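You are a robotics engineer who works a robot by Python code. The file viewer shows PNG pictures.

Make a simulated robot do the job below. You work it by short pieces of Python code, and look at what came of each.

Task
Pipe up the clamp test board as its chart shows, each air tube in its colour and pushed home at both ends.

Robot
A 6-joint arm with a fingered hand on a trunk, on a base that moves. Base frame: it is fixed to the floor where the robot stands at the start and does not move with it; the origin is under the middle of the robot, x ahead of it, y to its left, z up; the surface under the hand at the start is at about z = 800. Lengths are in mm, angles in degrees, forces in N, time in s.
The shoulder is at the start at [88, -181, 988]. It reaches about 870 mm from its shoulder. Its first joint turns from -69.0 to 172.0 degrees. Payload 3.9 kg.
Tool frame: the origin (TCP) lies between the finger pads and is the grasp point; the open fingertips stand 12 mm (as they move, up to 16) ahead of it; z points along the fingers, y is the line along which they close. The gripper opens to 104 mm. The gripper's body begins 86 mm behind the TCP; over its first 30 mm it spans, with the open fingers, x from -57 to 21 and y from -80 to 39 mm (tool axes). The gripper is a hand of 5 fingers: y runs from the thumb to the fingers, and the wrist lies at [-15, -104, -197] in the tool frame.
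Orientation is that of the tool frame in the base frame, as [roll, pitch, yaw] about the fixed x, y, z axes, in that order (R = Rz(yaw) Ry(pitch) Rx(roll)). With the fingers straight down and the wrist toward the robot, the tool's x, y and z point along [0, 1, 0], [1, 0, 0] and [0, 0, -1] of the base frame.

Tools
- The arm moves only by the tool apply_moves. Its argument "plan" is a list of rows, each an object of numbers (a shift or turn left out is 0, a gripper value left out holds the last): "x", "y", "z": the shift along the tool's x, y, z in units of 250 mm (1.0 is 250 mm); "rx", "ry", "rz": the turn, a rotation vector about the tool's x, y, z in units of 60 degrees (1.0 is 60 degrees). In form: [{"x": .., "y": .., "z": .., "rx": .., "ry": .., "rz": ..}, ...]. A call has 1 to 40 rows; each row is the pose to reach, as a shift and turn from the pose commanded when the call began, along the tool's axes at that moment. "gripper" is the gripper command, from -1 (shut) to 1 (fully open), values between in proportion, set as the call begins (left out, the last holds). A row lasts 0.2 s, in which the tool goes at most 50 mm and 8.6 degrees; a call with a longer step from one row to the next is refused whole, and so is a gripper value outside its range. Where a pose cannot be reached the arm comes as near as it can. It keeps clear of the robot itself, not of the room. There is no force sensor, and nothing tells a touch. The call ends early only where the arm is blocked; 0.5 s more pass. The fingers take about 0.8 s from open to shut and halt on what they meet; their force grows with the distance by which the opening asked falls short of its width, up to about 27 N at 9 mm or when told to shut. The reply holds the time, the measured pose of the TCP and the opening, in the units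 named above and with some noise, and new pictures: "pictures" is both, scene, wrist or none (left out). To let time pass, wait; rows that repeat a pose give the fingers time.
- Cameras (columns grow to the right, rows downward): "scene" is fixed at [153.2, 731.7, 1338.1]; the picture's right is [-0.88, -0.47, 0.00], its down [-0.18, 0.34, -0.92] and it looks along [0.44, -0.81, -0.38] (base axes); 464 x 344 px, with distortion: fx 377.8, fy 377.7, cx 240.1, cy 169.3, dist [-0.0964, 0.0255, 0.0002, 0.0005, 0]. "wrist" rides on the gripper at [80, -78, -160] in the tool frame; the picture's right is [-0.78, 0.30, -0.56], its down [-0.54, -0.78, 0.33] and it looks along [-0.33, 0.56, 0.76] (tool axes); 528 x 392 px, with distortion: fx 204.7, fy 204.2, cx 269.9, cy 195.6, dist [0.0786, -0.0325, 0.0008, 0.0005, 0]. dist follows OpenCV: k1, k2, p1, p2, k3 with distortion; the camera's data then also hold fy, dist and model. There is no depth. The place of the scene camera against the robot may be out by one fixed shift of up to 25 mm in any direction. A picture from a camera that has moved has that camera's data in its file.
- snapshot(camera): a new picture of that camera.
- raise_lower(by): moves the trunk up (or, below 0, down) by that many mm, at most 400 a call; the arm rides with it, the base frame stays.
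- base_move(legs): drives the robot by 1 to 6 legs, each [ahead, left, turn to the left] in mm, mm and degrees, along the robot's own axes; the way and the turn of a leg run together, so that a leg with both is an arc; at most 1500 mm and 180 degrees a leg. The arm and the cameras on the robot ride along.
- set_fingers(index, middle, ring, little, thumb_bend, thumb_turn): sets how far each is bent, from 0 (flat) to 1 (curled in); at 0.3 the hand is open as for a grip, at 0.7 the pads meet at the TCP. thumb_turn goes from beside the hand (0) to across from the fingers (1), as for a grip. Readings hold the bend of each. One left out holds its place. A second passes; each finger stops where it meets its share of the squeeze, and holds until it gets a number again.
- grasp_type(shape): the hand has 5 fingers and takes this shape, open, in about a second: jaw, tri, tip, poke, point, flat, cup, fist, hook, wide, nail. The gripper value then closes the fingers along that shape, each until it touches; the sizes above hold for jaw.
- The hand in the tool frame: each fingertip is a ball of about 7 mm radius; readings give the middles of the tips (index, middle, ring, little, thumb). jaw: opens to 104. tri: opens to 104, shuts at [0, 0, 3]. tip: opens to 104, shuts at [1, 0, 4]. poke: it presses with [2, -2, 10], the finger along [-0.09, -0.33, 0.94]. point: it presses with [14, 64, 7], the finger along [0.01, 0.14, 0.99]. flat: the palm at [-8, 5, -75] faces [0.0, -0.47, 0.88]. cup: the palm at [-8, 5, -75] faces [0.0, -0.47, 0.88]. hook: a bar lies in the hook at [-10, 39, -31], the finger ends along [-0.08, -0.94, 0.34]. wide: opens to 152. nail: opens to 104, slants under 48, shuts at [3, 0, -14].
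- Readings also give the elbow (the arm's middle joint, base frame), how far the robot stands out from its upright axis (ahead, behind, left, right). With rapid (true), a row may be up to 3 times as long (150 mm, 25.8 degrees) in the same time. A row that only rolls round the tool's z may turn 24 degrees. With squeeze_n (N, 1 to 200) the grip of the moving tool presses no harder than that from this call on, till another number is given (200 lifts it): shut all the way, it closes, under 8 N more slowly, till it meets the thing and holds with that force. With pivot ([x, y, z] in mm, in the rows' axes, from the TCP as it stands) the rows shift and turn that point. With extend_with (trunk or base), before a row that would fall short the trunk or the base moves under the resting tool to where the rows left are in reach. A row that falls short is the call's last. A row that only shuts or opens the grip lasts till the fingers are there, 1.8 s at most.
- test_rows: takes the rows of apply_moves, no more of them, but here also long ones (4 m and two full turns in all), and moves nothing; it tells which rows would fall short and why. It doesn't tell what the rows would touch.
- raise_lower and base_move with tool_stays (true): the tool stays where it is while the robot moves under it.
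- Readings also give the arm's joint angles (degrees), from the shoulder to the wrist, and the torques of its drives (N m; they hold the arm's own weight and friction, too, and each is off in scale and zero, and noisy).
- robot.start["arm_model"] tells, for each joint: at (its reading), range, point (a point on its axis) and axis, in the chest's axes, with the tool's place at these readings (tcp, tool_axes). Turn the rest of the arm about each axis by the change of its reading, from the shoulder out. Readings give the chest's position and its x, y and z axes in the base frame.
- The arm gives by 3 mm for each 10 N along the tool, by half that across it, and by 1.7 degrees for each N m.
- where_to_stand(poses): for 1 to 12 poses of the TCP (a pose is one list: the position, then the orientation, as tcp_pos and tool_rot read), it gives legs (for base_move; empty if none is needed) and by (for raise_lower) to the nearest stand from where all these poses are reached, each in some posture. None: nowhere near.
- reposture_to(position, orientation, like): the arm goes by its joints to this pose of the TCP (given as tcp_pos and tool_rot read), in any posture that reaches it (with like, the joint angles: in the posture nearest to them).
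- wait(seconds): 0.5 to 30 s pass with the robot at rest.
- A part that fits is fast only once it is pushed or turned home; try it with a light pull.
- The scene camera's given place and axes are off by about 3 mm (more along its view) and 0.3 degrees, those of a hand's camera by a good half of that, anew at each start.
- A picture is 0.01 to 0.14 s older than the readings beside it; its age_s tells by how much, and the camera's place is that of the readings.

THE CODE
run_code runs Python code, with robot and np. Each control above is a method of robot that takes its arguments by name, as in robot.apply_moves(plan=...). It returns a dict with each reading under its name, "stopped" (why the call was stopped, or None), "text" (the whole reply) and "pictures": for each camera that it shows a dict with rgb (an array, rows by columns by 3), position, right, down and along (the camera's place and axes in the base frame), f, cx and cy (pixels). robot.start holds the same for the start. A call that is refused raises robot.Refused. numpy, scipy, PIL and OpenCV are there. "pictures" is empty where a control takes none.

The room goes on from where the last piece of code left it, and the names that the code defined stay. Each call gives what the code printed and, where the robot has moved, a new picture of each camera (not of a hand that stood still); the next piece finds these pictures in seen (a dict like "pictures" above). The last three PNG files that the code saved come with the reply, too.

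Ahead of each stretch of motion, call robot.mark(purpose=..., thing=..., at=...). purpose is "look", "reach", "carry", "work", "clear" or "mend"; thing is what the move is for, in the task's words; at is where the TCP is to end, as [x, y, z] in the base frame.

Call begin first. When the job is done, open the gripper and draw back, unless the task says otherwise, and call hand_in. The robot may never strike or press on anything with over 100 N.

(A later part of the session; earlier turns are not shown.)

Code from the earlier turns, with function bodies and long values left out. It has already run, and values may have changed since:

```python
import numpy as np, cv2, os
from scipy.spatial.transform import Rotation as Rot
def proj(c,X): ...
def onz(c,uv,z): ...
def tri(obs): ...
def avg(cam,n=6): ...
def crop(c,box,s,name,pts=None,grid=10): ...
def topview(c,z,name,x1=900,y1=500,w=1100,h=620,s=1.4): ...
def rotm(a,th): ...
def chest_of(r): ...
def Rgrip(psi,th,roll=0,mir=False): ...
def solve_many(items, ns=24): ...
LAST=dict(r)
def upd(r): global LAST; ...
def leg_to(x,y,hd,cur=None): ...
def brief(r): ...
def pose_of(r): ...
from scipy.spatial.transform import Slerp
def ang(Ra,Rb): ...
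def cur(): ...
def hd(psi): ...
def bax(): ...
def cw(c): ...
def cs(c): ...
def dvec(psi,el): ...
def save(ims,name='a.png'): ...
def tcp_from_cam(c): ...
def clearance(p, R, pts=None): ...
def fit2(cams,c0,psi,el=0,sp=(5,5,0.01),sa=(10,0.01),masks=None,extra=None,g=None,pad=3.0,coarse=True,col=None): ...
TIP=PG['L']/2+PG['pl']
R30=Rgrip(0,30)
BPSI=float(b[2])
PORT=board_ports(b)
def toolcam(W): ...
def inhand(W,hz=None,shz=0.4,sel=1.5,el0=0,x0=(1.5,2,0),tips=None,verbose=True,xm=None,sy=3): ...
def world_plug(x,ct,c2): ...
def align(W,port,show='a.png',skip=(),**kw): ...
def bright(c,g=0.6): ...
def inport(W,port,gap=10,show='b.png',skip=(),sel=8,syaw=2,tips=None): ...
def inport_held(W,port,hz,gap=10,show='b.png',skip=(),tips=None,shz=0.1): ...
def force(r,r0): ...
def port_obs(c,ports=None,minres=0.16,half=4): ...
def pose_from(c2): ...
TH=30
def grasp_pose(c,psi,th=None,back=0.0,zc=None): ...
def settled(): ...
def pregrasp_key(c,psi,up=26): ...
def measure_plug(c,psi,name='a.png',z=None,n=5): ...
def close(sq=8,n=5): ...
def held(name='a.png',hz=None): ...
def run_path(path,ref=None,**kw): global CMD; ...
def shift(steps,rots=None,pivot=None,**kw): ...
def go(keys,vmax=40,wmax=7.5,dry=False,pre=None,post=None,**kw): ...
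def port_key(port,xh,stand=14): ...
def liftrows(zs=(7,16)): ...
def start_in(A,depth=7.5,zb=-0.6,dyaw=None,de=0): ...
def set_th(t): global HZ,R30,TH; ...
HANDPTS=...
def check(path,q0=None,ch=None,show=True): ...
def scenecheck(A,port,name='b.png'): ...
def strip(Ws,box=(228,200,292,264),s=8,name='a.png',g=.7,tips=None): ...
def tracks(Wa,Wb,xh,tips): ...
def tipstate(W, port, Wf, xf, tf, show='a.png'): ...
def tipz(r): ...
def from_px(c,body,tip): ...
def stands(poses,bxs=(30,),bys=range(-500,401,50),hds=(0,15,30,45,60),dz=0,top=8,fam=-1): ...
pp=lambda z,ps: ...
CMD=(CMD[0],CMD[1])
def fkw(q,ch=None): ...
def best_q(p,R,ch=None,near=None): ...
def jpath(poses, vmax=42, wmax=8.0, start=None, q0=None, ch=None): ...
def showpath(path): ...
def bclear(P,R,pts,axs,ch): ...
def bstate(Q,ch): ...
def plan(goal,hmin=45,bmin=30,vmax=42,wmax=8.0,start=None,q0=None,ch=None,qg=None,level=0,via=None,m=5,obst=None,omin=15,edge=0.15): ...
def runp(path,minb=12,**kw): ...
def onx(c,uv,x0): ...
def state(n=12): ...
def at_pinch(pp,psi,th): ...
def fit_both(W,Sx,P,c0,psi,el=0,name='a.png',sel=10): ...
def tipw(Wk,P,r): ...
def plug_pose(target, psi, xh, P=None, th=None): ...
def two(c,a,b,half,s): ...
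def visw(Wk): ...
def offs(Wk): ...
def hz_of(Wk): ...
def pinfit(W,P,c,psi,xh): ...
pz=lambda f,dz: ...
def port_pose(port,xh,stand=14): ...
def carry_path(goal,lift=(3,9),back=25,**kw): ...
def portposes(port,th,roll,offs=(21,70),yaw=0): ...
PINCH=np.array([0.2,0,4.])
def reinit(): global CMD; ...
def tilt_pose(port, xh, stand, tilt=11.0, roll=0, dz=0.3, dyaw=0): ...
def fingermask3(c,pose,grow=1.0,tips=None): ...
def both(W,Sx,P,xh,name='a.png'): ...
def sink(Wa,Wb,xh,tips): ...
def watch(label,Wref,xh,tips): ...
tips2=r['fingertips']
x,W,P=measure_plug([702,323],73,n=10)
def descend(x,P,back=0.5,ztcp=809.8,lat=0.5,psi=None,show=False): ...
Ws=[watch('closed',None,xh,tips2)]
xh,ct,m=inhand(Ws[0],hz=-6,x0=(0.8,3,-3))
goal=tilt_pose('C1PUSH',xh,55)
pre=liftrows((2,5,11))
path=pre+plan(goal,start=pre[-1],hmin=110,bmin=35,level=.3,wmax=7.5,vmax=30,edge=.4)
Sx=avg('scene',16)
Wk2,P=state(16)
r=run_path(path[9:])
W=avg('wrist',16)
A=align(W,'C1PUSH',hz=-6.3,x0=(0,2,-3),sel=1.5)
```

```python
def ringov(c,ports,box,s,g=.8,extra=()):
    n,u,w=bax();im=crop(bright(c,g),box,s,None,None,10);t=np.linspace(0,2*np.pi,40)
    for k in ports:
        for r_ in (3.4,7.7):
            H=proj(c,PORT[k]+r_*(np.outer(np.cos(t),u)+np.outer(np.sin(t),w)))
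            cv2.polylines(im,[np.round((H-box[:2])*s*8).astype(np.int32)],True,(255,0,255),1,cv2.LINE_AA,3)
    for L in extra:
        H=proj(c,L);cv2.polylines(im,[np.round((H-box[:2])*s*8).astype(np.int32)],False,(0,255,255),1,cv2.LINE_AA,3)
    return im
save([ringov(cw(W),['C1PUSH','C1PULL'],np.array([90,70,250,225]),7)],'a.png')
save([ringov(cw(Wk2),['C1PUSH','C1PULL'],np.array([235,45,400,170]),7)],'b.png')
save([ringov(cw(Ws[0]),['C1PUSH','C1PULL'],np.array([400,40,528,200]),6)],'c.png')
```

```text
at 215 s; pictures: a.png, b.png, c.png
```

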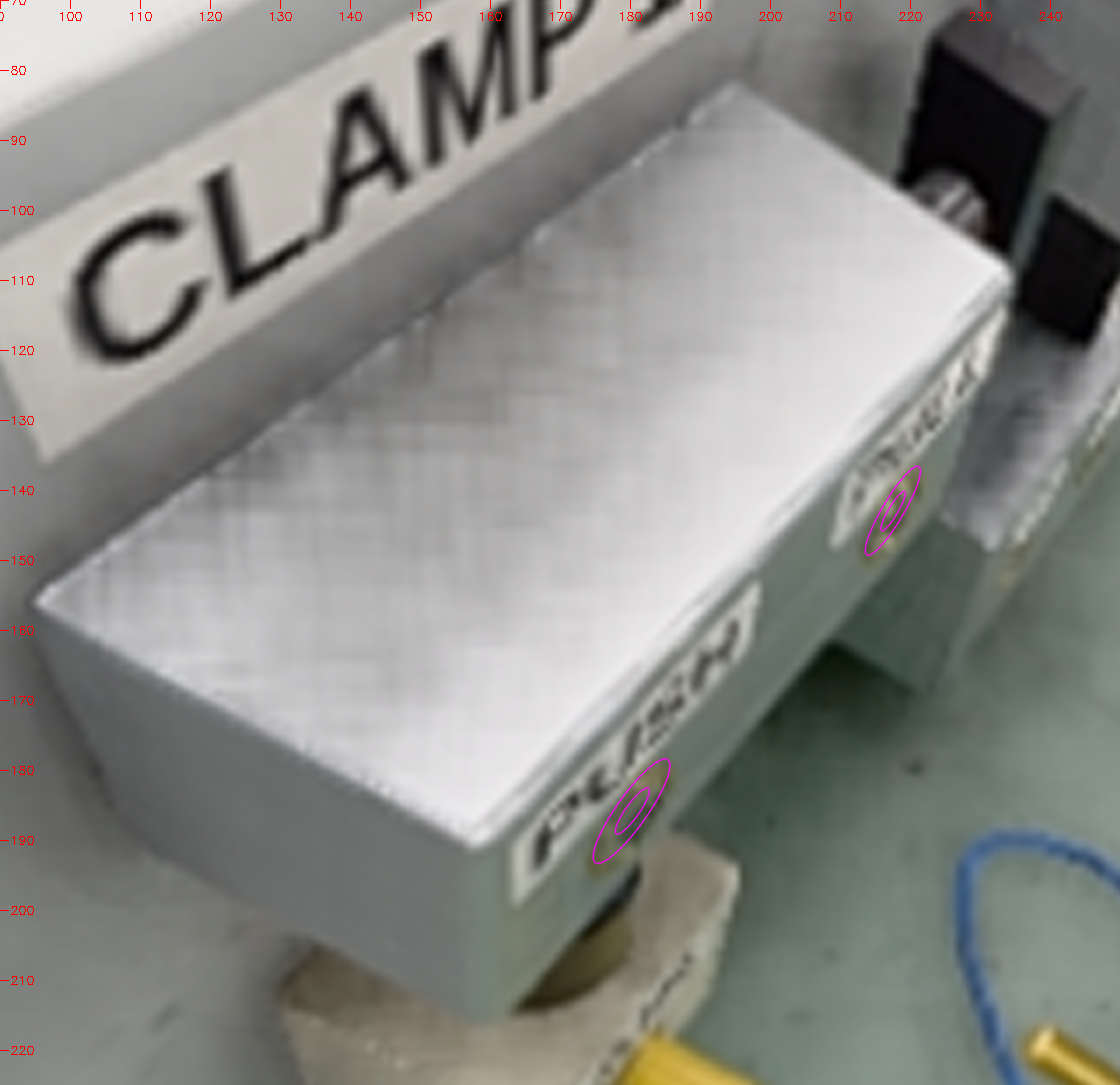

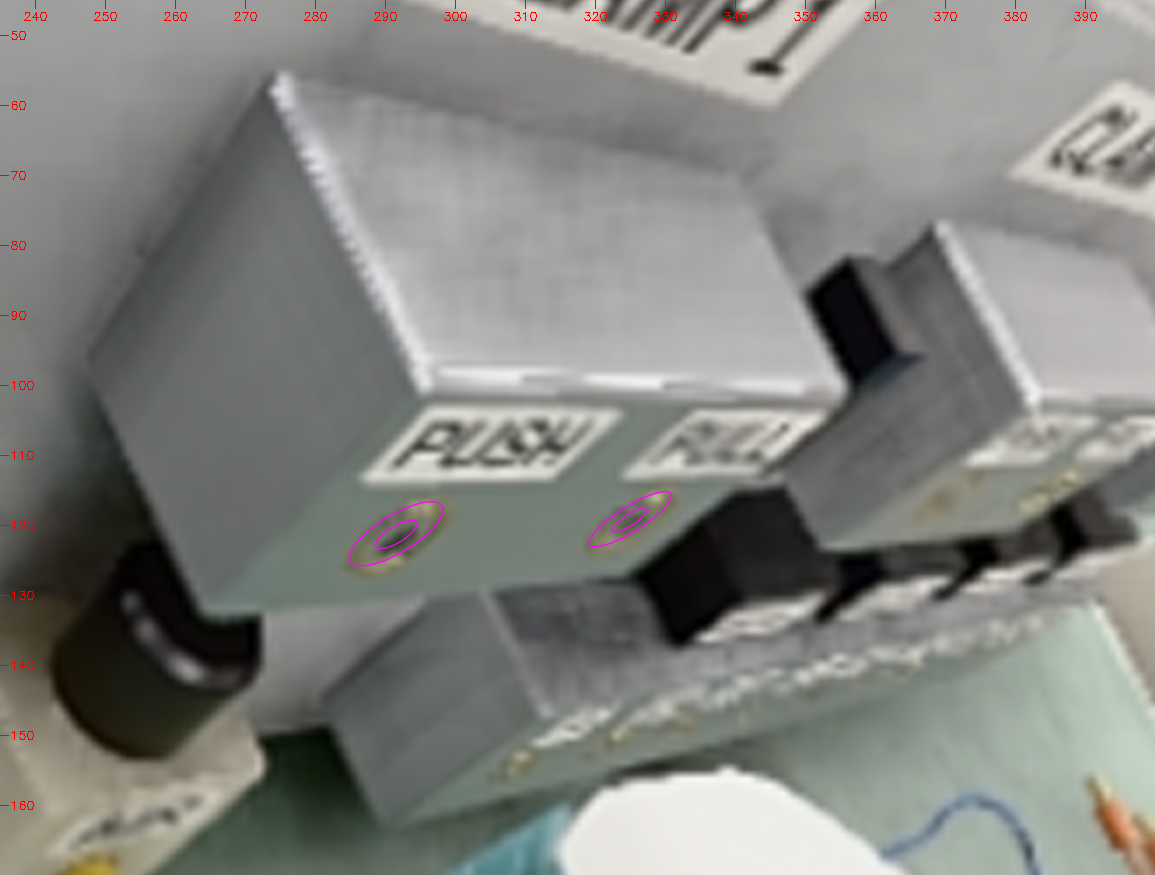

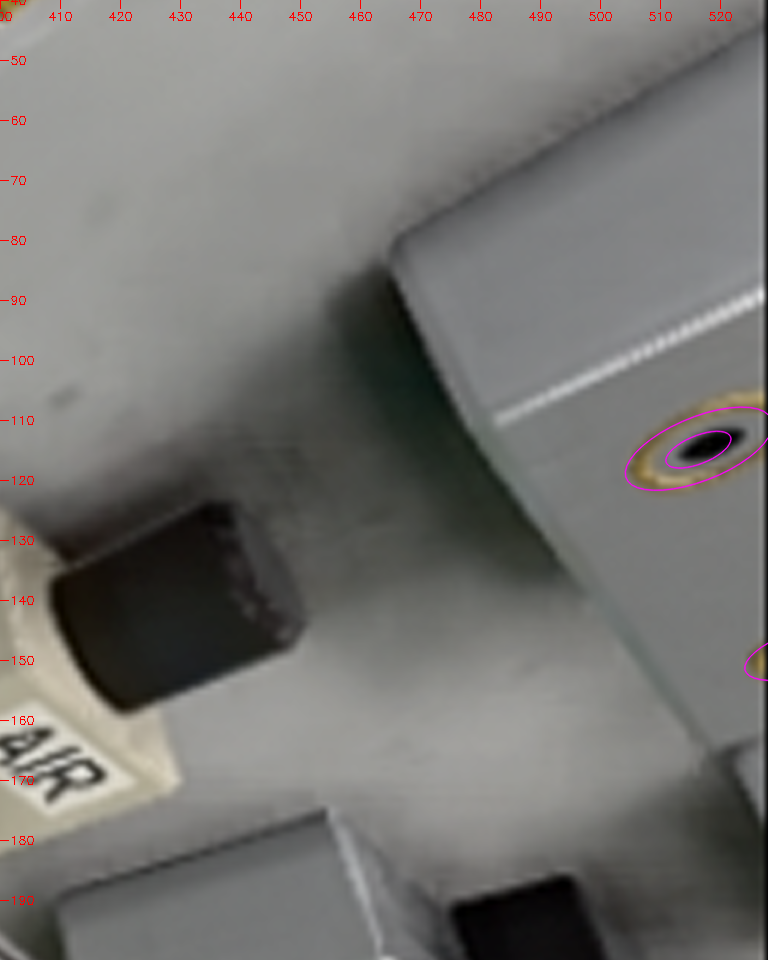

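```python
def est_pose(W,wc=0.45,wr=0.25):
    P=tcp_from_cam(W);p=wc*P[0]+wr*np.array(LAST['tcp_pos'])+(1-wc-wr)*CMD[0]
    return p,Rot.from_matrix([P[1],pose_of(LAST)[1],CMD[1]]).mean().as_matrix()
def tip_off(pose,xh,port):
    n,u,w=bax();M=pose[1]@R30.T;d=M@dvec(xh[3],xh[4]);c=pose[0]+M@xh[:3]+(TIP-2.9)*d-PORT[port]
    return np.array([c@n+2.9,c@u,c@w]),np.degrees(np.arctan2(d@u,d@n)),np.degrees(np.arcsin(d@w))
xh=A['x'].copy();xh[2]=-6.6;xh,ct,m=inhand(W,hz=-6.6,x0=(0,2,-4),shz=.1)
for nm,ps in [('cmd',CMD),('read',pose_of(LAST)),('cam',tcp_from_cam(W)),('est',est_pose(W))]:print(nm,*tip_off(ps,xh,'C1PUSH'))
o,yw,el=tip_off(est_pose(W),xh,'C1PUSH');L=-o[0]-5;l=-o[1];v=-o[2]+.3
robot.mark(purpose='work',thing='blue air tube into CLAMP 1 PUSH',at=[float(v_) for v_ in PORT['C1PUSH']-[22,0,0]])
r=shift([(L*f,l*g,v*g) for f,g in [(.3,.5),(.65,.9),(.9,1),(1,1)]]);brief(r)
W5=avg('wrist',12);xh,ct,m=inhand(W5,hz=-6.6,x0=(0,2,-4),shz=.1);print(visw(W5))
for nm,ps in [('cmd',CMD),('read',pose_of(LAST)),('cam',tcp_from_cam(W5)),('est',est_pose(W5))]:print(nm,*tip_off(ps,xh,'C1PUSH'))
save([ringov(cw(W5),['C1PUSH','C1PULL'],np.array([130,100,310,270]),6)],'a.png')
```

```text
in hand [-0.3  1.9 -6.6 -4.  -0.1] tip [28.5 -0.1 -6.7] e 8.1
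cmd [-55.1   0.4  -0.3] 0.1006000976731617 11.014603230474474
read [-54.4  -0.3   1.8] 0.34258710284612265 11.0840353629718
cam [-56.2   0.3   1.1] 0.4853290987957774 11.038551909022713
est [-55.4   0.1   0.8] 0.3095213454093967 11.045615288289902
t 217.3 tcp [776.8, 174.9, 979.3] rot [179.4, -11.1, 1.9] open 6.9 stopped None
  q [43.6, 25.1, 0.0, 45.9, -20.8, -99.1, 115.8] base [29.9, 249.6, 45.1] trunk [-449.0, 8.0]
  bend [0.68, 0.68, 1.0, 1.0, 0.67, 1.0] tips [[8.1, 9.5, 4.0], [-8.5, 10.1, 4.4], [-24.9, -4.2, -65.6], [-37.4, -5.9, -70.6], [-0.9, -12.0, 2.6]]
in hand [-0.4  2.3 -6.6 -3.8  0.1] tip [28.4  0.3 -6.6] e 6.7
[263.  228.5 235.5   7. ]
cmd [-4.9  0.6 -0.8] 0.27880179442298714 11.212070258283074
read [-6.1  0.8  2.9] 0.6214445695715156 11.182360758353289
cam [-5.9  1.9  2.4] 0.6733016969080913 11.124073058253593
est [-5.6  1.2  1.6] 0.5244993617661633 11.172685994722649
at 217 s; pictures: scene, wrist, a.png
```

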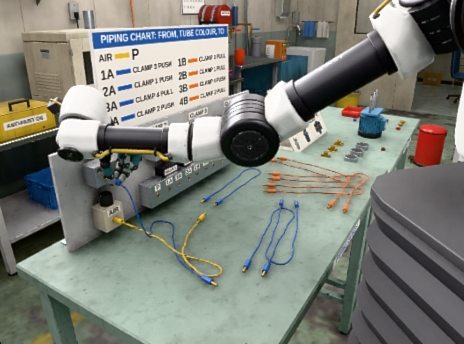

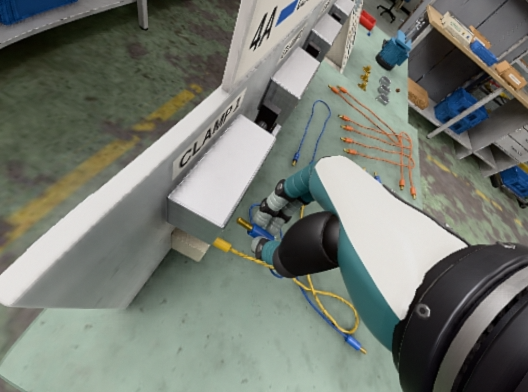

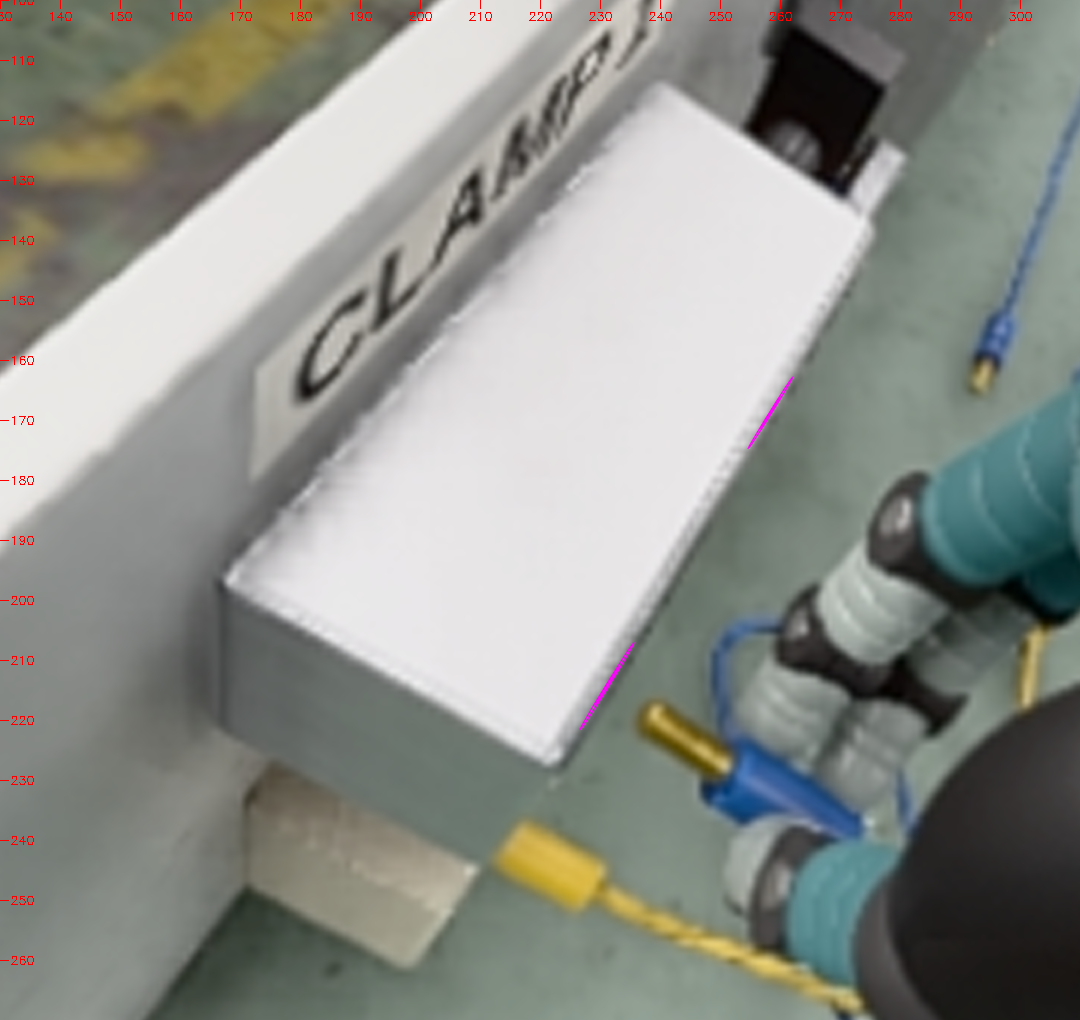

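```python
CMD=(CMD[0]+np.array([-.4,.2,2.5]),CMD[1])
rf=LAST;tips2=LAST['fingertips']
r=shift([(1.5,-.9,-1.8),(3.5,-1.2,-2.3),(6.3,-1.2,-2.3),(9.2,-1.2,-2.3)]);print(force(r,rf))
W6=avg('wrist',12);print(visw(W6))
for nm,ps in [('cmd',CMD),('read',pose_of(LAST)),('cam',tcp_from_cam(W6)),('est',est_pose(W6))]:print(nm,*tip_off(ps,xh,'C1PUSH'))
sink(W5,W6,xh,tips2);strip([W5,W6],(222,203,288,260),11,'a.png')
```

```text
[-0.4  0.8  1. ]
[263.  229.1 235.5   6.4]
cmd [ 3.9 -0.4 -0.6] 0.27880179442298714 11.212070258283074
read [ 3.2 -1.1 -0.2] 0.6214445695715156 11.182360758353289
cam [ 2.5 -2.1 -1.1] 0.7505353192950129 11.098184605857252
est [ 3.1 -1.3 -0.7] 0.5502605195684976 11.164090371704742
{'front': [-0.2, 1.1], 'pin': [3.3, 3.7], 'idx': [0.0, 0.3], 'th': [-0.1, -0.1], 'mid': [0.2, -0.0]}
at 219 s; pictures: scene, wrist, a.png
```

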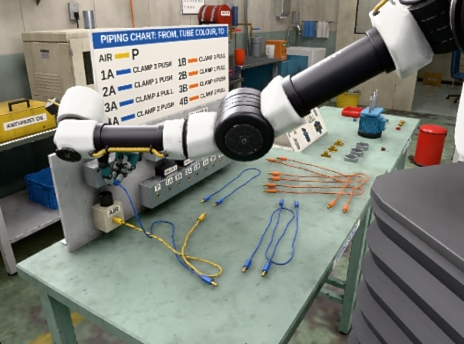

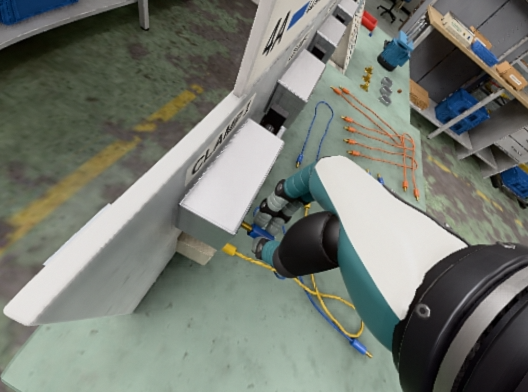

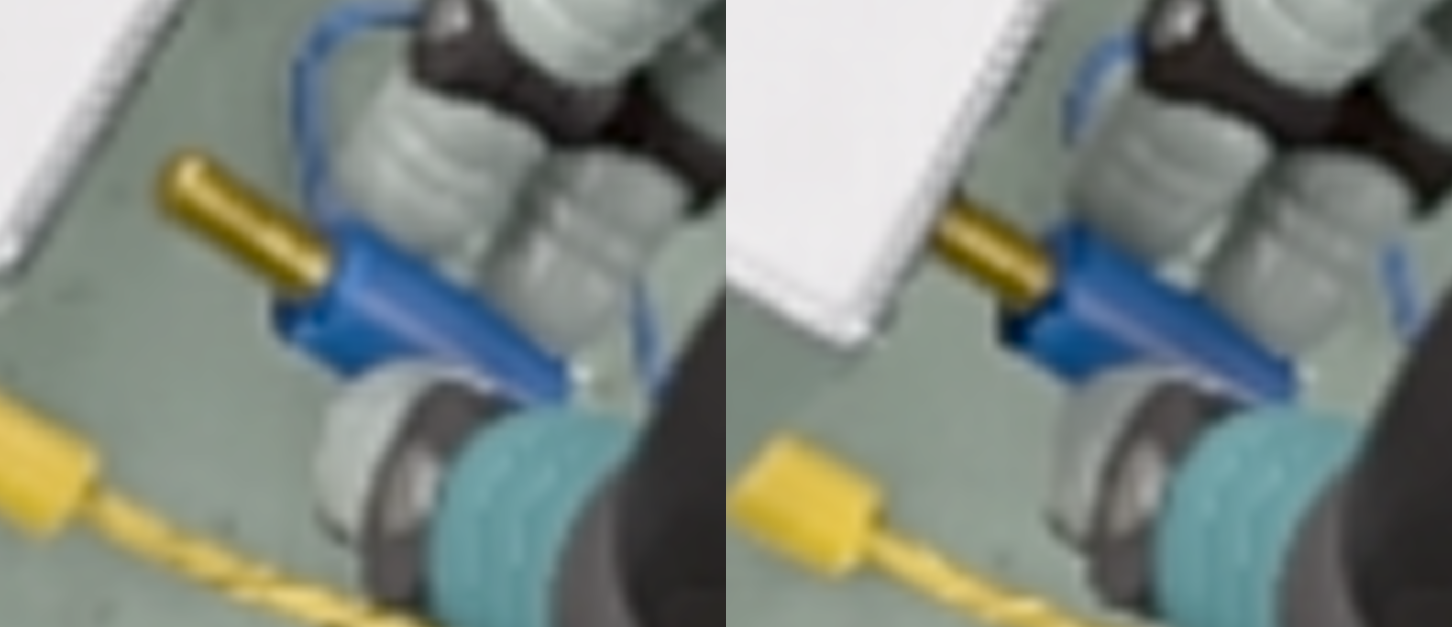

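```python
r=shift([(.7,1.1,.3),(2.5,1.4,.3),(4.5,1.4,.3)]);print(force(r,rf),r['fingertips'],r['opening'])
W7=avg('wrist',12);print(visw(W7))
for nm,ps in [('cmd',CMD),('read',pose_of(LAST)),('cam',tcp_from_cam(W7)),('est',est_pose(W7))]:print(nm,*tip_off(ps,xh,'C1PUSH'))
sink(W5,W7,xh,tips2);strip([W6,W7],(222,203,288,260),11,'a.png')
```

```text
[-0.5  0.9  1.1] [[8.6, 4.4, 3.7], [-9.2, 4.7, 3.5], [-25.2, -7.5, -55.5], [-36.0, -8.4, -61.9], [-0.7, -4.7, 3.0]] 0.1
[263.  240.1 245.9   5.8]
cmd [ 8.4  1.  -0.3] 0.27880179442298714 11.212070258283074
read [ 7.6  0.7 -1.3] 0.6213481866322618 11.175735485247266
cam [ 7.6  0.5 -1.3] 0.7138475516121716 11.162331211032669
est [ 7.9  0.7 -1. ] 0.5379915130516205 11.183243621789682
{'front': [2.4, -4.4], 'pin': [-3.4, 7.8], 'idx': [0.5, -3.8], 'th': [-1.5, 5.1], 'mid': [3.1, -0.5]}
at 220 s; pictures: scene, wrist, a.png
```

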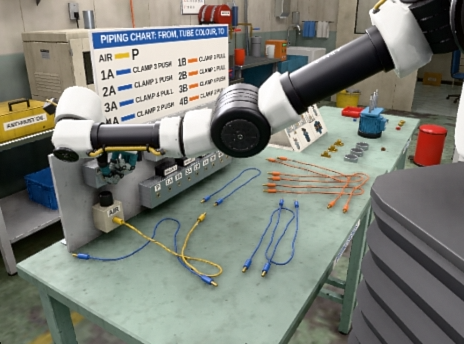

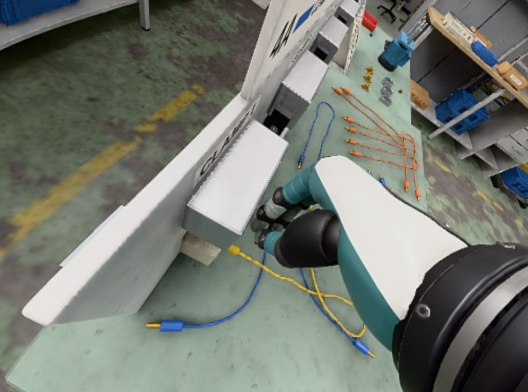

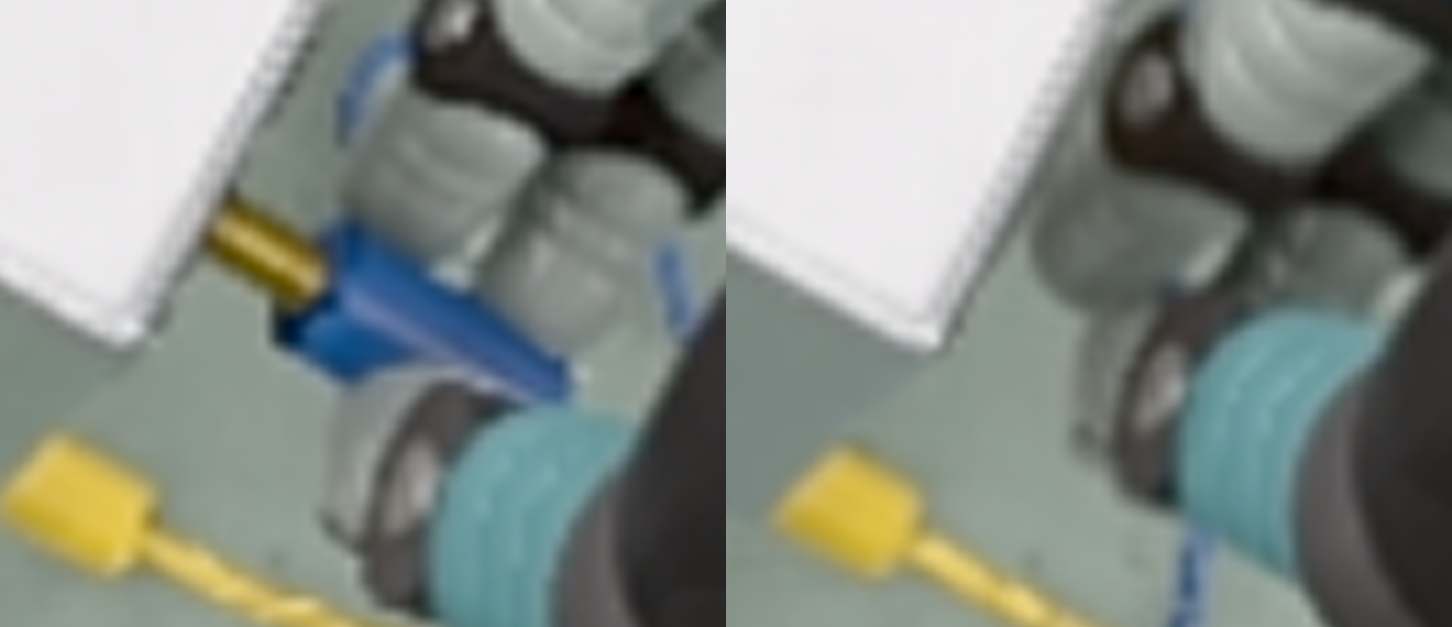

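```python
save([crop(bright(W,.55),(212,62,256,122),12,None,None,5),crop(bright(W5,.55),(246,90,290,145),12,None,None,5),crop(bright(Wk2,.55),(342,72,386,125),12,None,None,5)],'a.png')
S=avg('scene',10);topview(cs(S),803,'c.png',900,420,720,560,1.6)
crop(S,(110,125,260,215),9,'b.png',None,10);
```

```text
at 221 s; pictures: a.png, c.png, b.png
```

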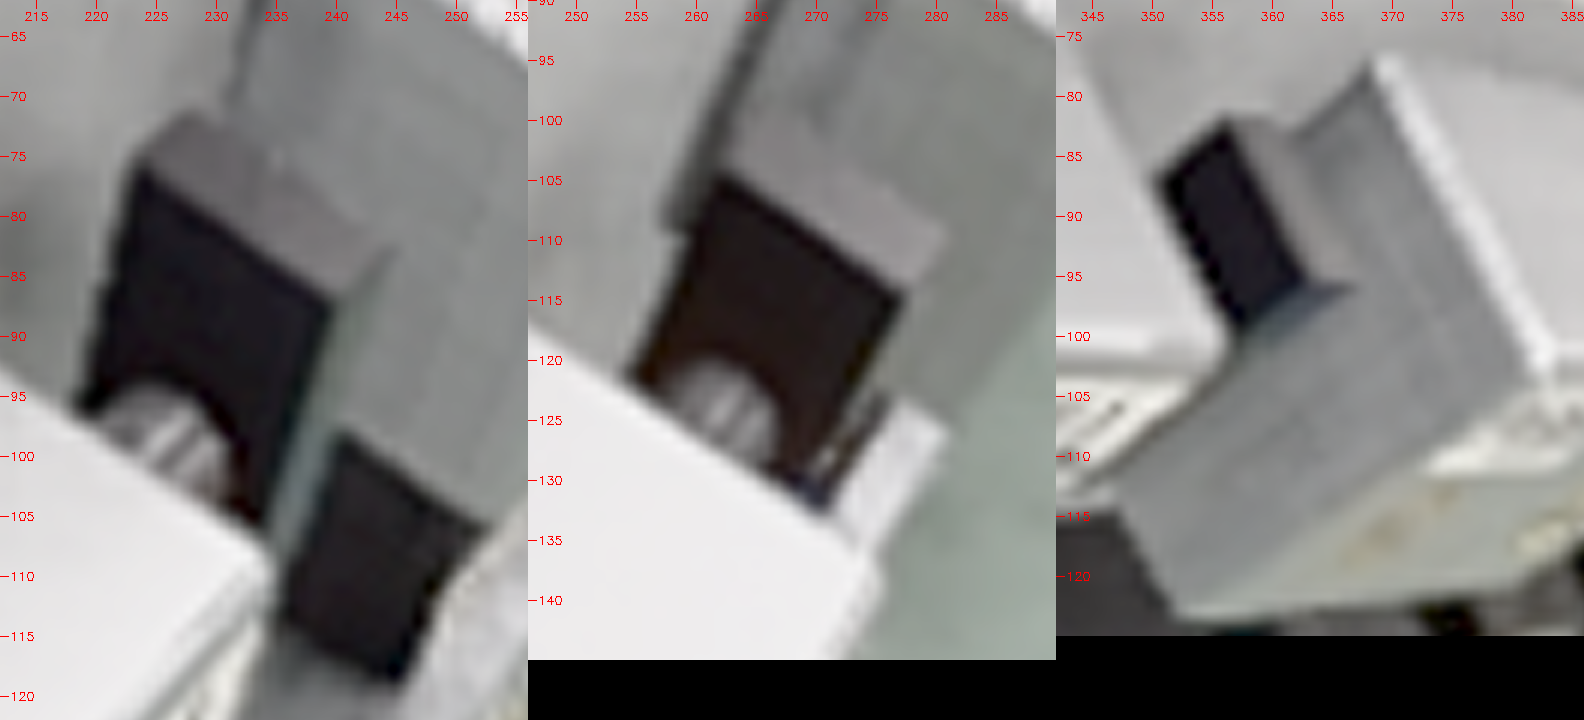

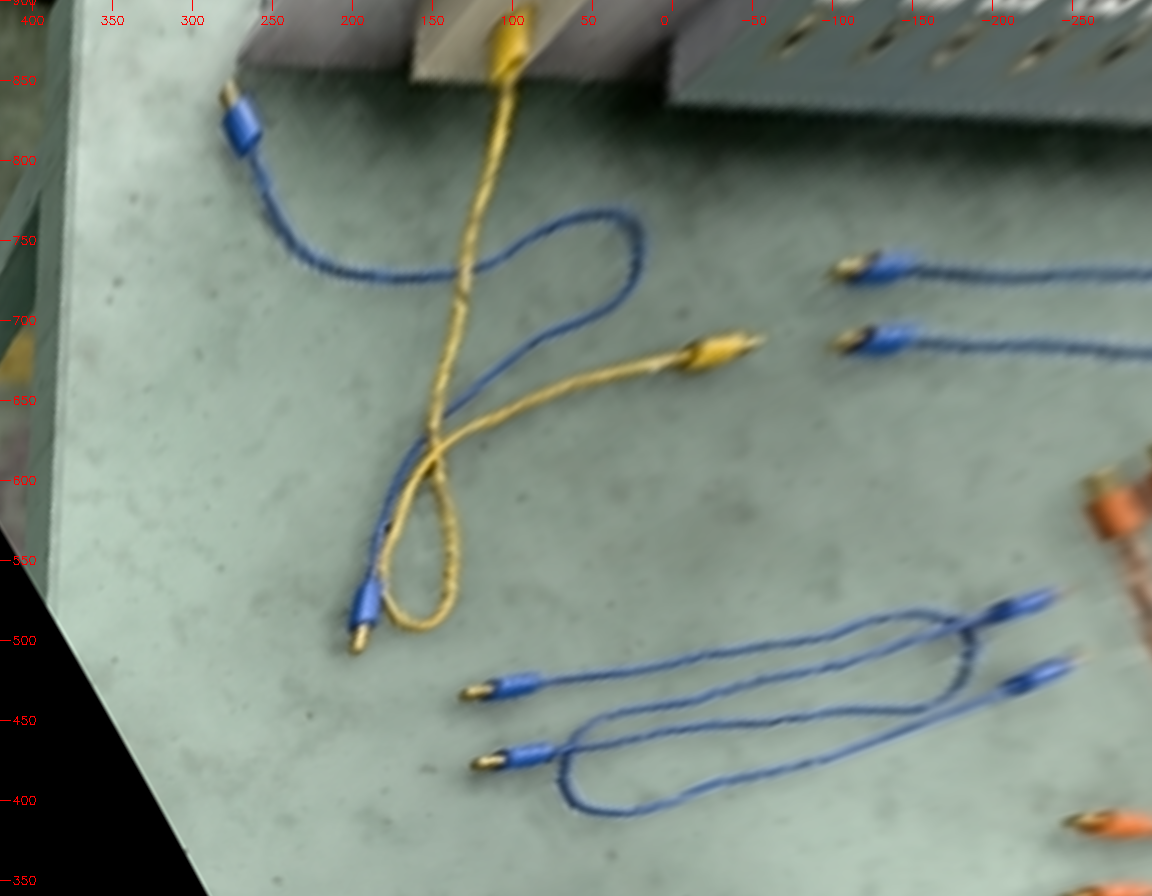

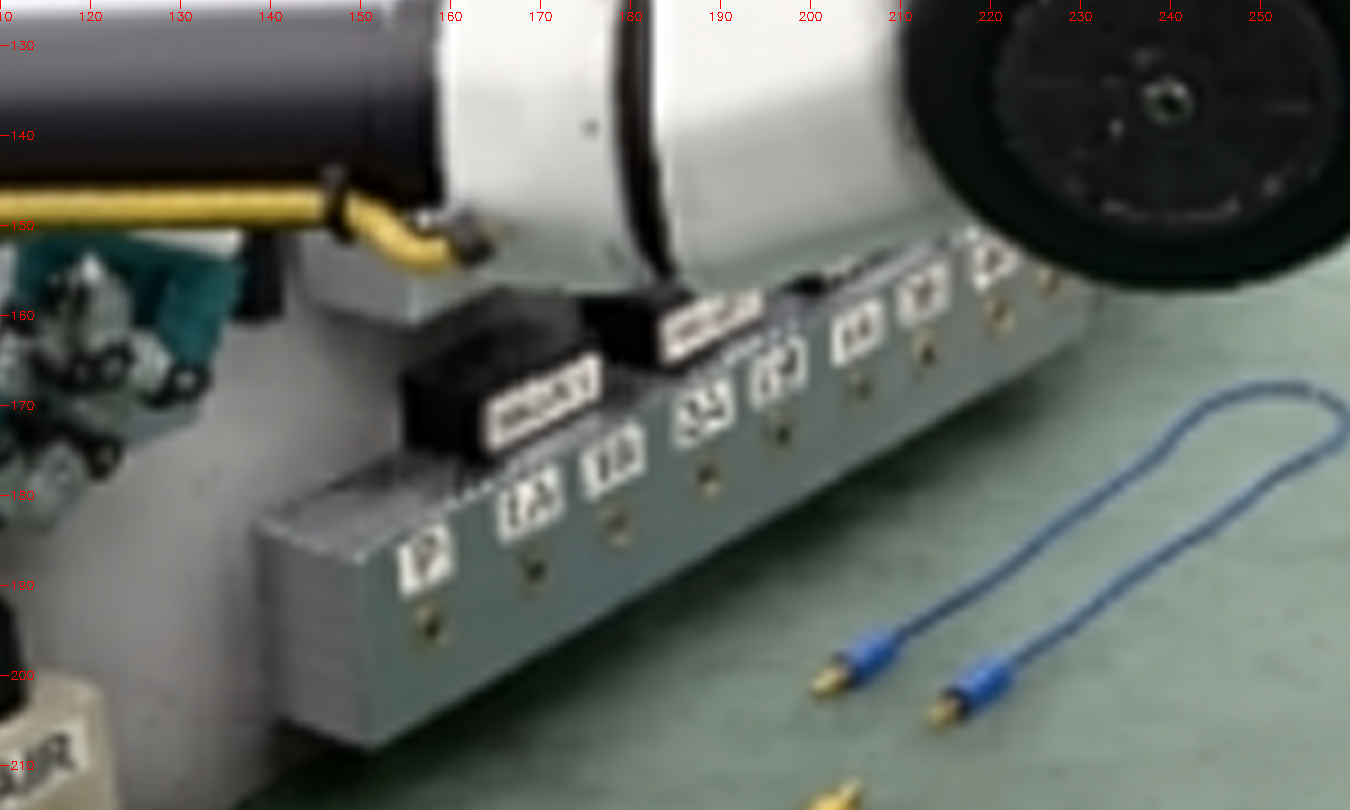

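```python
n,u,w=bax();cs_=[cw(W),cw(W5),cw(Wk2)]
def brel(X,port='C1PUSH'): d=X-PORT[port];return np.array([d@n,d@u,d@w])
for nm,uvs in [('pad back-left',[(223.7,75.7),(261.8,104.3),(356.3,81.8)]),('pad front-left',[(239.7,87),(277.4,114.3),(363,95.5)]),('pad front-right',[(244.3,82),(281,109.6),(366.9,95.8)]),
  ('blk back-left',[(95.4,155.7),(167.7,196.3),(275,55.7)]),('blk front-left',[(158.6,189.7),(222,226.7),(295.7,100)]),('blk back-right',[(195,81.7),(240.3,113.3),(340.4,70.7)]),('blk front-right',[(234.3,109.3),(275.3,138),(356,100)])]:
    X,e=tri([(c,np.array(uv,float)) for c,uv in zip(cs_,uvs)]);print(nm,X,brel(X),np.array(e).ravel())
a,psi=from_px(cs(S),(82,256.5),(72,255));xa1,sd,e=fit2([cs(S)],a,psi);print(xa1,sd,e)
xb,sd,e=fit2([cw(W7)],xa1[:3],xa1[3]);print(xb,sd,e)
# left end of the board
print([brel(np.ravel(onz(cw(W7),uv,800))) for uv in [(130,309)]],brel(tri([(cw(W),np.array([94,287.])),(cs(S),np.array([69.5,251.]))])[0]))
ch=chest_of(LAST)
for th in (30,40):
    R=Rgrip(xa1[3],th);p=grasp_pose(xa1,xa1[3],th)[0];print(th,clearance(p,R),[(o['q'].round(0).tolist(),round(o['mg']),round(o['sv'])) for o in solve_many([(p,R,ch)],40)[0]])
```

```text
pad back-left [ 839.4   50.4 1003.5] [  33.  -123.4   28.6] [-0.6 -0.3  1.4 -0.2 -0.8  0.1]
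pad front-left [ 819.4   49.7 1002.7] [  13.1 -125.    27.9] [ 0.  -0.1  0.8 -0.  -0.7 -0.1]
pad front-right [ 818.6   38.8 1003.2] [  12.7 -135.9   28.3] [ 0.1  0.3  0.7 -0.3 -0.6 -0.2]
blk back-left [ 856.4  199.  1006.2] [43.3 25.9 31.3] [-1.  -0.2  2.4 -0.3 -1.1 -0.6]
blk front-left [ 814.2  200.2 1005.1] [ 1.1 25.2 30.2] [-0.4  0.6  2.  -0.8 -1.1 -0.7]
blk back-right [ 851.8   85.9 1005.8] [ 43.8 -87.3  30.9] [ 0.1 -0.2  1.1  0.1 -0.9 -0.4]
blk front-right [ 809.3   90.4 1007.1] [  1.1 -84.8  32.2] [-0.8 -0.6  1.2  0.  -0.6  0.3]
[816.2 271.2 806.3  21.4  -0. ] [0.5 0.4 0.  1.9 0. ] 4.749187085298108
[817.2 269.  806.3  16.8   0. ] [0.1 0.1 0.  0.  0. ] 6.82469010085631
[array([  54.8,   96.8, -174.9])] [  43.1   95.2 -169.5]
30 (np.float64(8.304412558079946), np.float64(16.122431864335454)) []
40 (np.float64(5.627534248175486), np.float64(12.085417079982449)) []
at 221 s; pictures: none, as the robot has not moved
```

```python
set_th(40);PINCH=np.array([.5,0,4.2]);HANDPTS[13,3]=20
def PAD(i): return PORT['C%dPUSH'%i]+23*n-130.2*u+28.2*w
def pad_pose(i,xh,tipn=40.3,up=0):
    # the held plug lies on the jaw plate of clamp i, pin tip at tipn behind the port faces
    c=PAD(i)+(tipn-TIP-23)*n+(6.35+up)*w;return plug_pose(c,BPSI,xh)
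xh0=np.array([1,2.5,-6.3,0,0.])
PS=[grasp_pose(xb,17),pad_pose(1,xh0,up=3),pad_pose(1,xh0,0,10),port_pose('C1PUSH',xh0,14),port_pose('C1PUSH',xh0,-16)]
print([np.round(clearance(*p),0) for p in PS])
for dz in (65,0,-60):
    print(dz);_=stands(PS,bxs=(30,60),bys=range(200,401,25),hds=(25,35,45,55),top=4,dz=dz)
crop(avg('scene',4),(280,150,464,344),4,'a.png',None,20);
```

```text
[array([ 4., 12.]), array([ -0., 219.]), array([ 22., 226.]), array([ 33., 181.]), array([  3., 181.])]
65
(60, 400, 35) [13. 32. 21. 28. 32.] q7 [149. 135. 144. 135. 134.]
(60, 275, 45) [12. 24. 14. 19. 23.] q7 [156. 146. 155. 141. 140.]
(60, 375, 35) [11. 35. 26. 27. 31.] q7 [152. 134. 141. 135. 134.]
(60, 350, 35) [ 7. 34. 27. 27. 31.] q7 [155. 133. 138. 134. 134.]
0
(60, 400, 25) [23. 36. 28. 27. 31.] q7 [134. 117. 119. 121. 122.]
(30, 375, 35) [22. 31. 23. 23. 28.] q7 [137. 125. 132. 128. 128.]
(60, 375, 25) [21. 34. 26. 27. 31.] q7 [136. 117. 118. 121. 123.]
(30, 350, 35) [20. 31. 23. 23. 28.] q7 [139. 125. 130. 127. 128.]
-60
(30, 400, 25) [27. 35. 26. 25. 30.] q7 [125. 111. 112. 116. 117.]
(30, 375, 25) [25. 34. 25. 25. 29.] q7 [127. 112. 111. 116. 118.]
(30, 350, 25) [22. 33. 24. 25. 29.] q7 [130. 112. 111. 117. 119.]
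(60, 400, 25) [33. 29. 21. 21. 25.] q7 [122. 112. 114. 115. 116.]
at 221 s; pictures: a.png
```

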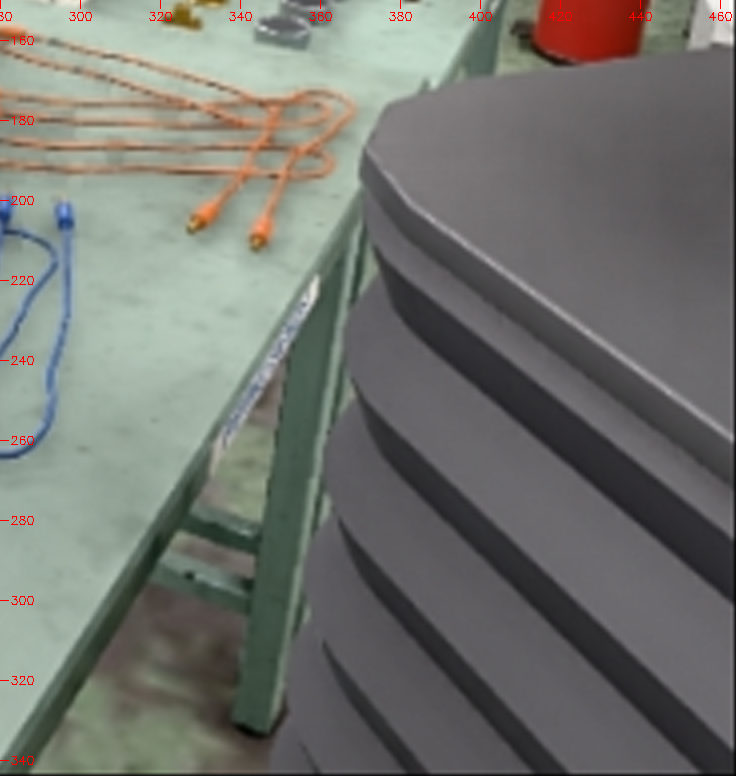

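```python
def sync(W=None,g=.35,verbose=True):
    global CMD
    m=np.array(LAST['tcp_pos'])
    if W is not None:m=(m+tcp_from_cam(W)[0])/2
    d=m-CMD[0]
    if verbose:print('measured - commanded',d)
    CMD=(CMD[0]+g*d,CMD[1])
def trunk(by):
    global CMD
    r=upd(robot.raise_lower(by=by));CMD=(CMD[0]+[0,0,by],CMD[1])
    if r.get('stopped'):print(r['text'])
    print('trunk',r['trunk travel left (down, up)'],np.array(r['tcp_pos'])-CMD[0]);return r
def base_to(x,y,h,**kw):
    global CMD
    b0=LAST['robot x, y, heading'];r=upd(robot.base_move(legs=[leg_to(x,y,h)],**kw));b1=r['robot x, y, heading']
    if r.get('stopped'):print(r['text'])
    if not kw.get('tool_stays'):
        Q=rotm(w,np.radians(b1[2]-b0[2]));CMD=(Q@(CMD[0]-[b0[0],b0[1],0])+[b1[0],b1[1],0],Q@CMD[1])
    print('base',b1,'t',r['time_s'],'measured - commanded',np.array(r['tcp_pos'])-CMD[0],'rot err %.2f'%ang(pose_of(r)[1],CMD[1]));return r
def base_check(x,y,h,pose=None):
    b0=LAST['robot x, y, heading'];p,R=pose or CMD;o=[]
    for t in np.linspace(0,1,7):
        b=np.array(b0)*(1-t)+np.array([x,y,h])*t;Q=rotm(w,np.radians(b[2]-b0[2]));pp=Q@(p-[b0[0],b0[1],0])+[b[0],b[1],0];o.append(np.r_[pp,clearance(pp,Q@R)])
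    return np.array(o)
robot.mark(purpose='mend',thing='dropped plug of the blue air tube',at=[700.,215.,985.])
r=go([(CMD[0]-50*n,2,18,0),(np.array([715.,225,985]),15,36,0)],wmax=6)
r=upd(robot.grasp_type(shape='tip'))
trunk(-65);print(base_check(30,350,35).round(0))
```

```text
rows 7 ikerr 0.0 margin 14 sv 62 dq 14 board 24 table 181 q end [ 15.  19.   0.  87. -30. -91. 125.]
t 222.7 tcp [712.8, 223.2, 985.2] rot [-179.7, -35.9, 14.9] open 0.1 stopped None
  q [14.5, 19.8, 0.0, 88.5, -29.3, -91.9, 124.9] base [29.9, 249.6, 45.1] trunk [-449.0, 8.0]
  bend [0.7, 0.71, 1.0, 1.0, 0.7, 1.0] tips [[7.8, 4.4, 4.0], [-9.1, 3.3, 4.2], [-24.6, -3.8, -65.5], [-36.5, -5.6, -70.6], [-0.6, -4.3, 2.0]]
trunk [-384.0, 73.0] [-1.  -1.4  2.8]
[[715. 225. 920.  82. 123.]
 [714. 222. 920.  84. 123.]
 [712. 218. 920.  86. 123.]
 [710. 215. 920.  88. 123.]
 [707. 212. 920.  91. 123.]
 [704. 209. 920.  95. 123.]
 [700. 206. 920. 100. 123.]]
at 225 s; pictures: scene, wrist
```

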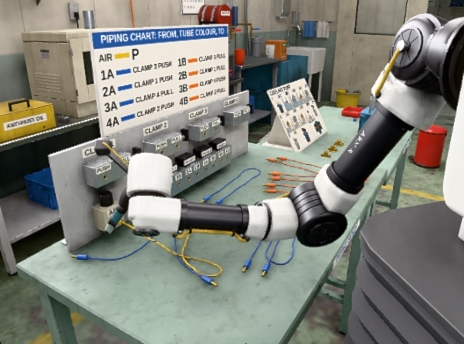

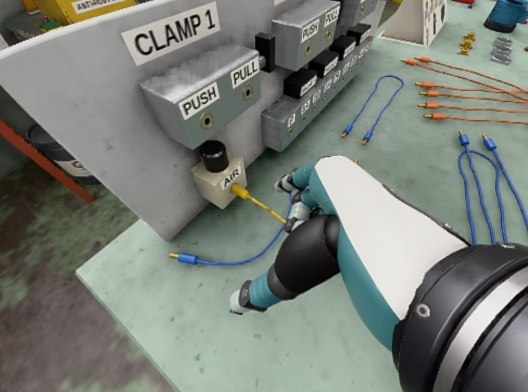

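```python
r=base_to(30,350,35);W=avg('wrist',6);sync(W,.8)
k=pregrasp_key(xb,xb[3],20)
robot.mark(purpose='mend',thing='dropped plug of the blue air tube',at=[float(v) for v in grasp_pose(xb,xb[3])[0]])
r=go([(np.array([770,255,880.]),14,40,0),k],gripper=-0.5,squeeze_n=8)
x,W,P=measure_plug(xb,xb[3],n=8);sync(W,.4)
```

```text
time_s: 232.2
tcp_pos: [706.1, 214.9, 920.0]
tool_rot: [-179.9, -36.0, 9.9]
opening: 97.7
shape: tip
bend: [0.3, 0.93, 0.95, 0.96, 0.35, 0.97]
fingertips: [[-0.4, 57.9, 2.1], [-8.3, -3.6, -46.5], [-24.3, -8.1, -55.0], [-36.3, -9.1, -62.3], [0.8, -59.4, 1.6]]
joint angles: [14.6, 20.1, 0.0, 89.4, -29.0, -92.1, 125.1]
joint torques: [11.16, 6.99, 0.19, 5.12, -1.35, 0.23, 0.08]
elbow: [305.6, 151.3, 987.7]
trunk travel left (down, up): [-384.0, 73.0]
robot x, y, heading: [24.3, 301.2, 39.8]
stands out: [512.0, 319.0, 285.0, 566.0]
chest position: [7.0, 285.1, 1280.9]
chest axes: [[0.769, 0.6391, -0.0171], [-0.6391, 0.7691, 0.0018], [0.0143, 0.0095, 0.9999]]
stopped in leg 1: the robot was blocked; the commanded pose is now the measured one
base [24.3, 301.2, 39.8] t 232.2 measured - commanded [2.  1.5 0. ] rot err 0.27
measured - commanded [ 2.   1.  -0.2]
rows 5 ikerr 0.0 margin 28 sv 60 dq 13 board 5 table 32 q end [ 34.  16.   0.  41. -41. -57. 138.]
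t 234.0 tcp [808.9, 270.4, 832.7] rot [-179.6, -40.2, 16.5] open 30.4 stopped None
  q [32.9, 15.7, 0.0, 43.3, -40.2, -58.6, 137.3] base [24.3, 301.2, 39.8] trunk [-384.0, 73.0]
  bend [0.6, 0.94, 0.96, 0.97, 0.59, 1.0] tips [[1.1, 19.3, 3.4], [-8.1, -4.1, -48.1], [-25.4, -7.1, -55.7], [-36.1, -8.2, -62.4], [0.2, -19.8, 2.2]]
plug [816.6 272.9 806.3  20.3  -0. ] e 5.0 hand [808.7 270.3 833.4]
measured - commanded [0.3 4.  1.2]
at 234 s; pictures: scene, wrist, a.png
```

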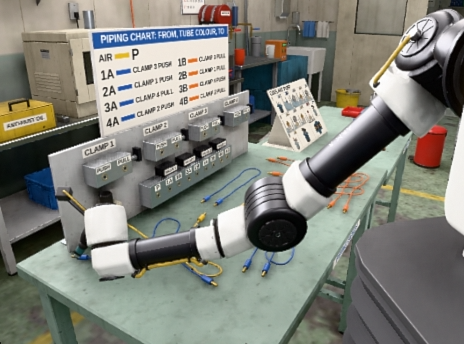

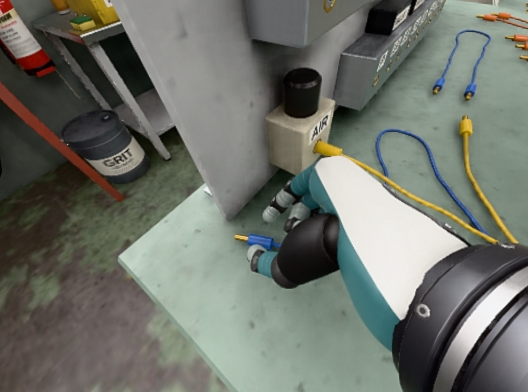

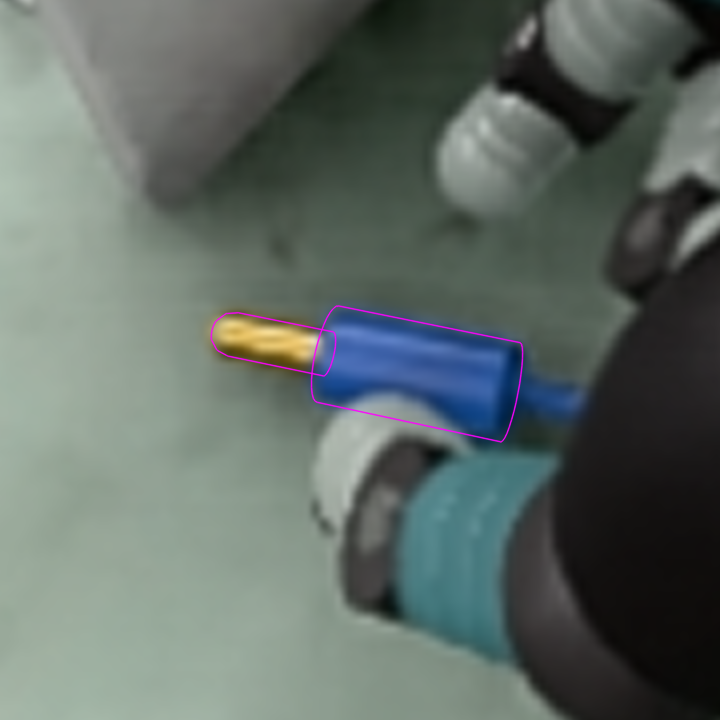

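```python
print(b_:=LAST['robot x, y, heading'])
r=descend(x,P,back=-2,ztcp=810.0,lat=1.0);Wd,Pd=state(5);print(r['tcp_pos'],Pd[0],CMD[0])
r=close(8,6);Wc,Pc=state(5);print(Pc[0],visw(Wc))
robot.mark(purpose='carry',thing='blue air tube: plug to the jaw plate of clamp 1',at=[float(v) for v in pad_pose(1,xh0)[0]])
r=run_path(liftrows((1.5,3,5,8,13)))
Wh,Ph=state(8);xh,ct,m=inhand(Wh,hz=-6.2,x0=(1,2,0));print(visw(Wh));sync(Wh,.3)
strip([Wd,Wc,Wh],(228,205,286,263),9,'a.png')
g=pad_pose(1,xh,up=9);g0=(g[0]-45*n+[0,0,6],g[1])
path=plan(g0,hmin=70,bmin=25,level=1.0,wmax=6,vmax=32,edge=.3)+[(g0[0]+(g[0]-g0[0])*f,g[1]) for f in (.45,.8,1)]
o,q=check(path);showpath(path);print(o[:,[1,2,4,5]].round(0).T)
```

```text
[24.3, 301.2, 39.8]
[815.8, 272.5, 811.9] [816.7 270.8 811.2] [815.9 270.2 810. ]
t 236.8 tcp [816.0, 272.7, 811.4] rot [-179.6, -40.1, 20.2] open 8.3 stopped None
  q [34.8, 16.2, 0.0, 35.1, -42.3, -50.5, 139.3] base [24.3, 301.2, 39.8] trunk [-384.0, 73.0]
  bend [0.69, 0.96, 0.98, 0.99, 0.65, 1.0] tips [[0.4, 7.8, 4.8], [-8.6, -3.9, -51.5], [-25.0, -7.4, -59.8], [-36.0, -7.7, -65.5], [0.7, -12.9, 2.2]]
[817.  271.  810.7] [261.5 230.4 236.7   6.3]
in hand [-0.1  3.  -6.2  4.6  0. ] tip [28.7  5.3 -6.2] e 7.0
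[261.5 230.5 236.9   6.4]
measured - commanded [-0.3 -0.3 -0.7]
rows 15 ikerr 0.0 margin 15 sv 61 dq 10 board 6 table 34 q end [ 30.  42.   0.  68. -14. -90. 130.]
[804. 268. 834.] [18. 40. -0.]
[788. 252. 853.] [14. 40. -0.]
[777. 230. 871.] [10. 40. -0.]
[772. 206. 889.] [ 8. 40. -0.]
[771. 183. 909.] [ 5. 40. -0.]
[771. 160. 928.] [ 3. 40. -0.]
[772. 137. 947.] [ 1. 40.  0.]
[772. 114. 967.] [-1. 40.  0.]
[771.  91. 987.] [-3. 40.  0.]
[ 771.   69. 1007.] [-5. 40. -0.]
[ 771.   52. 1023.] [-6. 40. -0.]
[ 772.   44. 1031.] [-7. 40.  0.]
[ 793.   43. 1028.] [-7. 40.  0.]
[ 808.   42. 1026.] [-7. 40.  0.]
[ 817.   41. 1025.] [-7. 40.  0.]
[[ 36.  37.  38.  37.  33.  30.  27.  23.  20.  18.  16.  15.  19.  23.  25.]
 [ 64.  77.  85.  90.  92.  92.  89.  84.  78.  70.  64.  61.  66.  68.  69.]
 [  9.  16.  21.  26.  28.  27.  25.  25.  26.  25.  26.  28.  12.   7.   6.]
 [ 34.  53.  71.  90. 109. 128. 148. 167. 183. 197. 208. 215. 215. 218. 221.]]
at 238 s; pictures: scene, wrist, a.png
```

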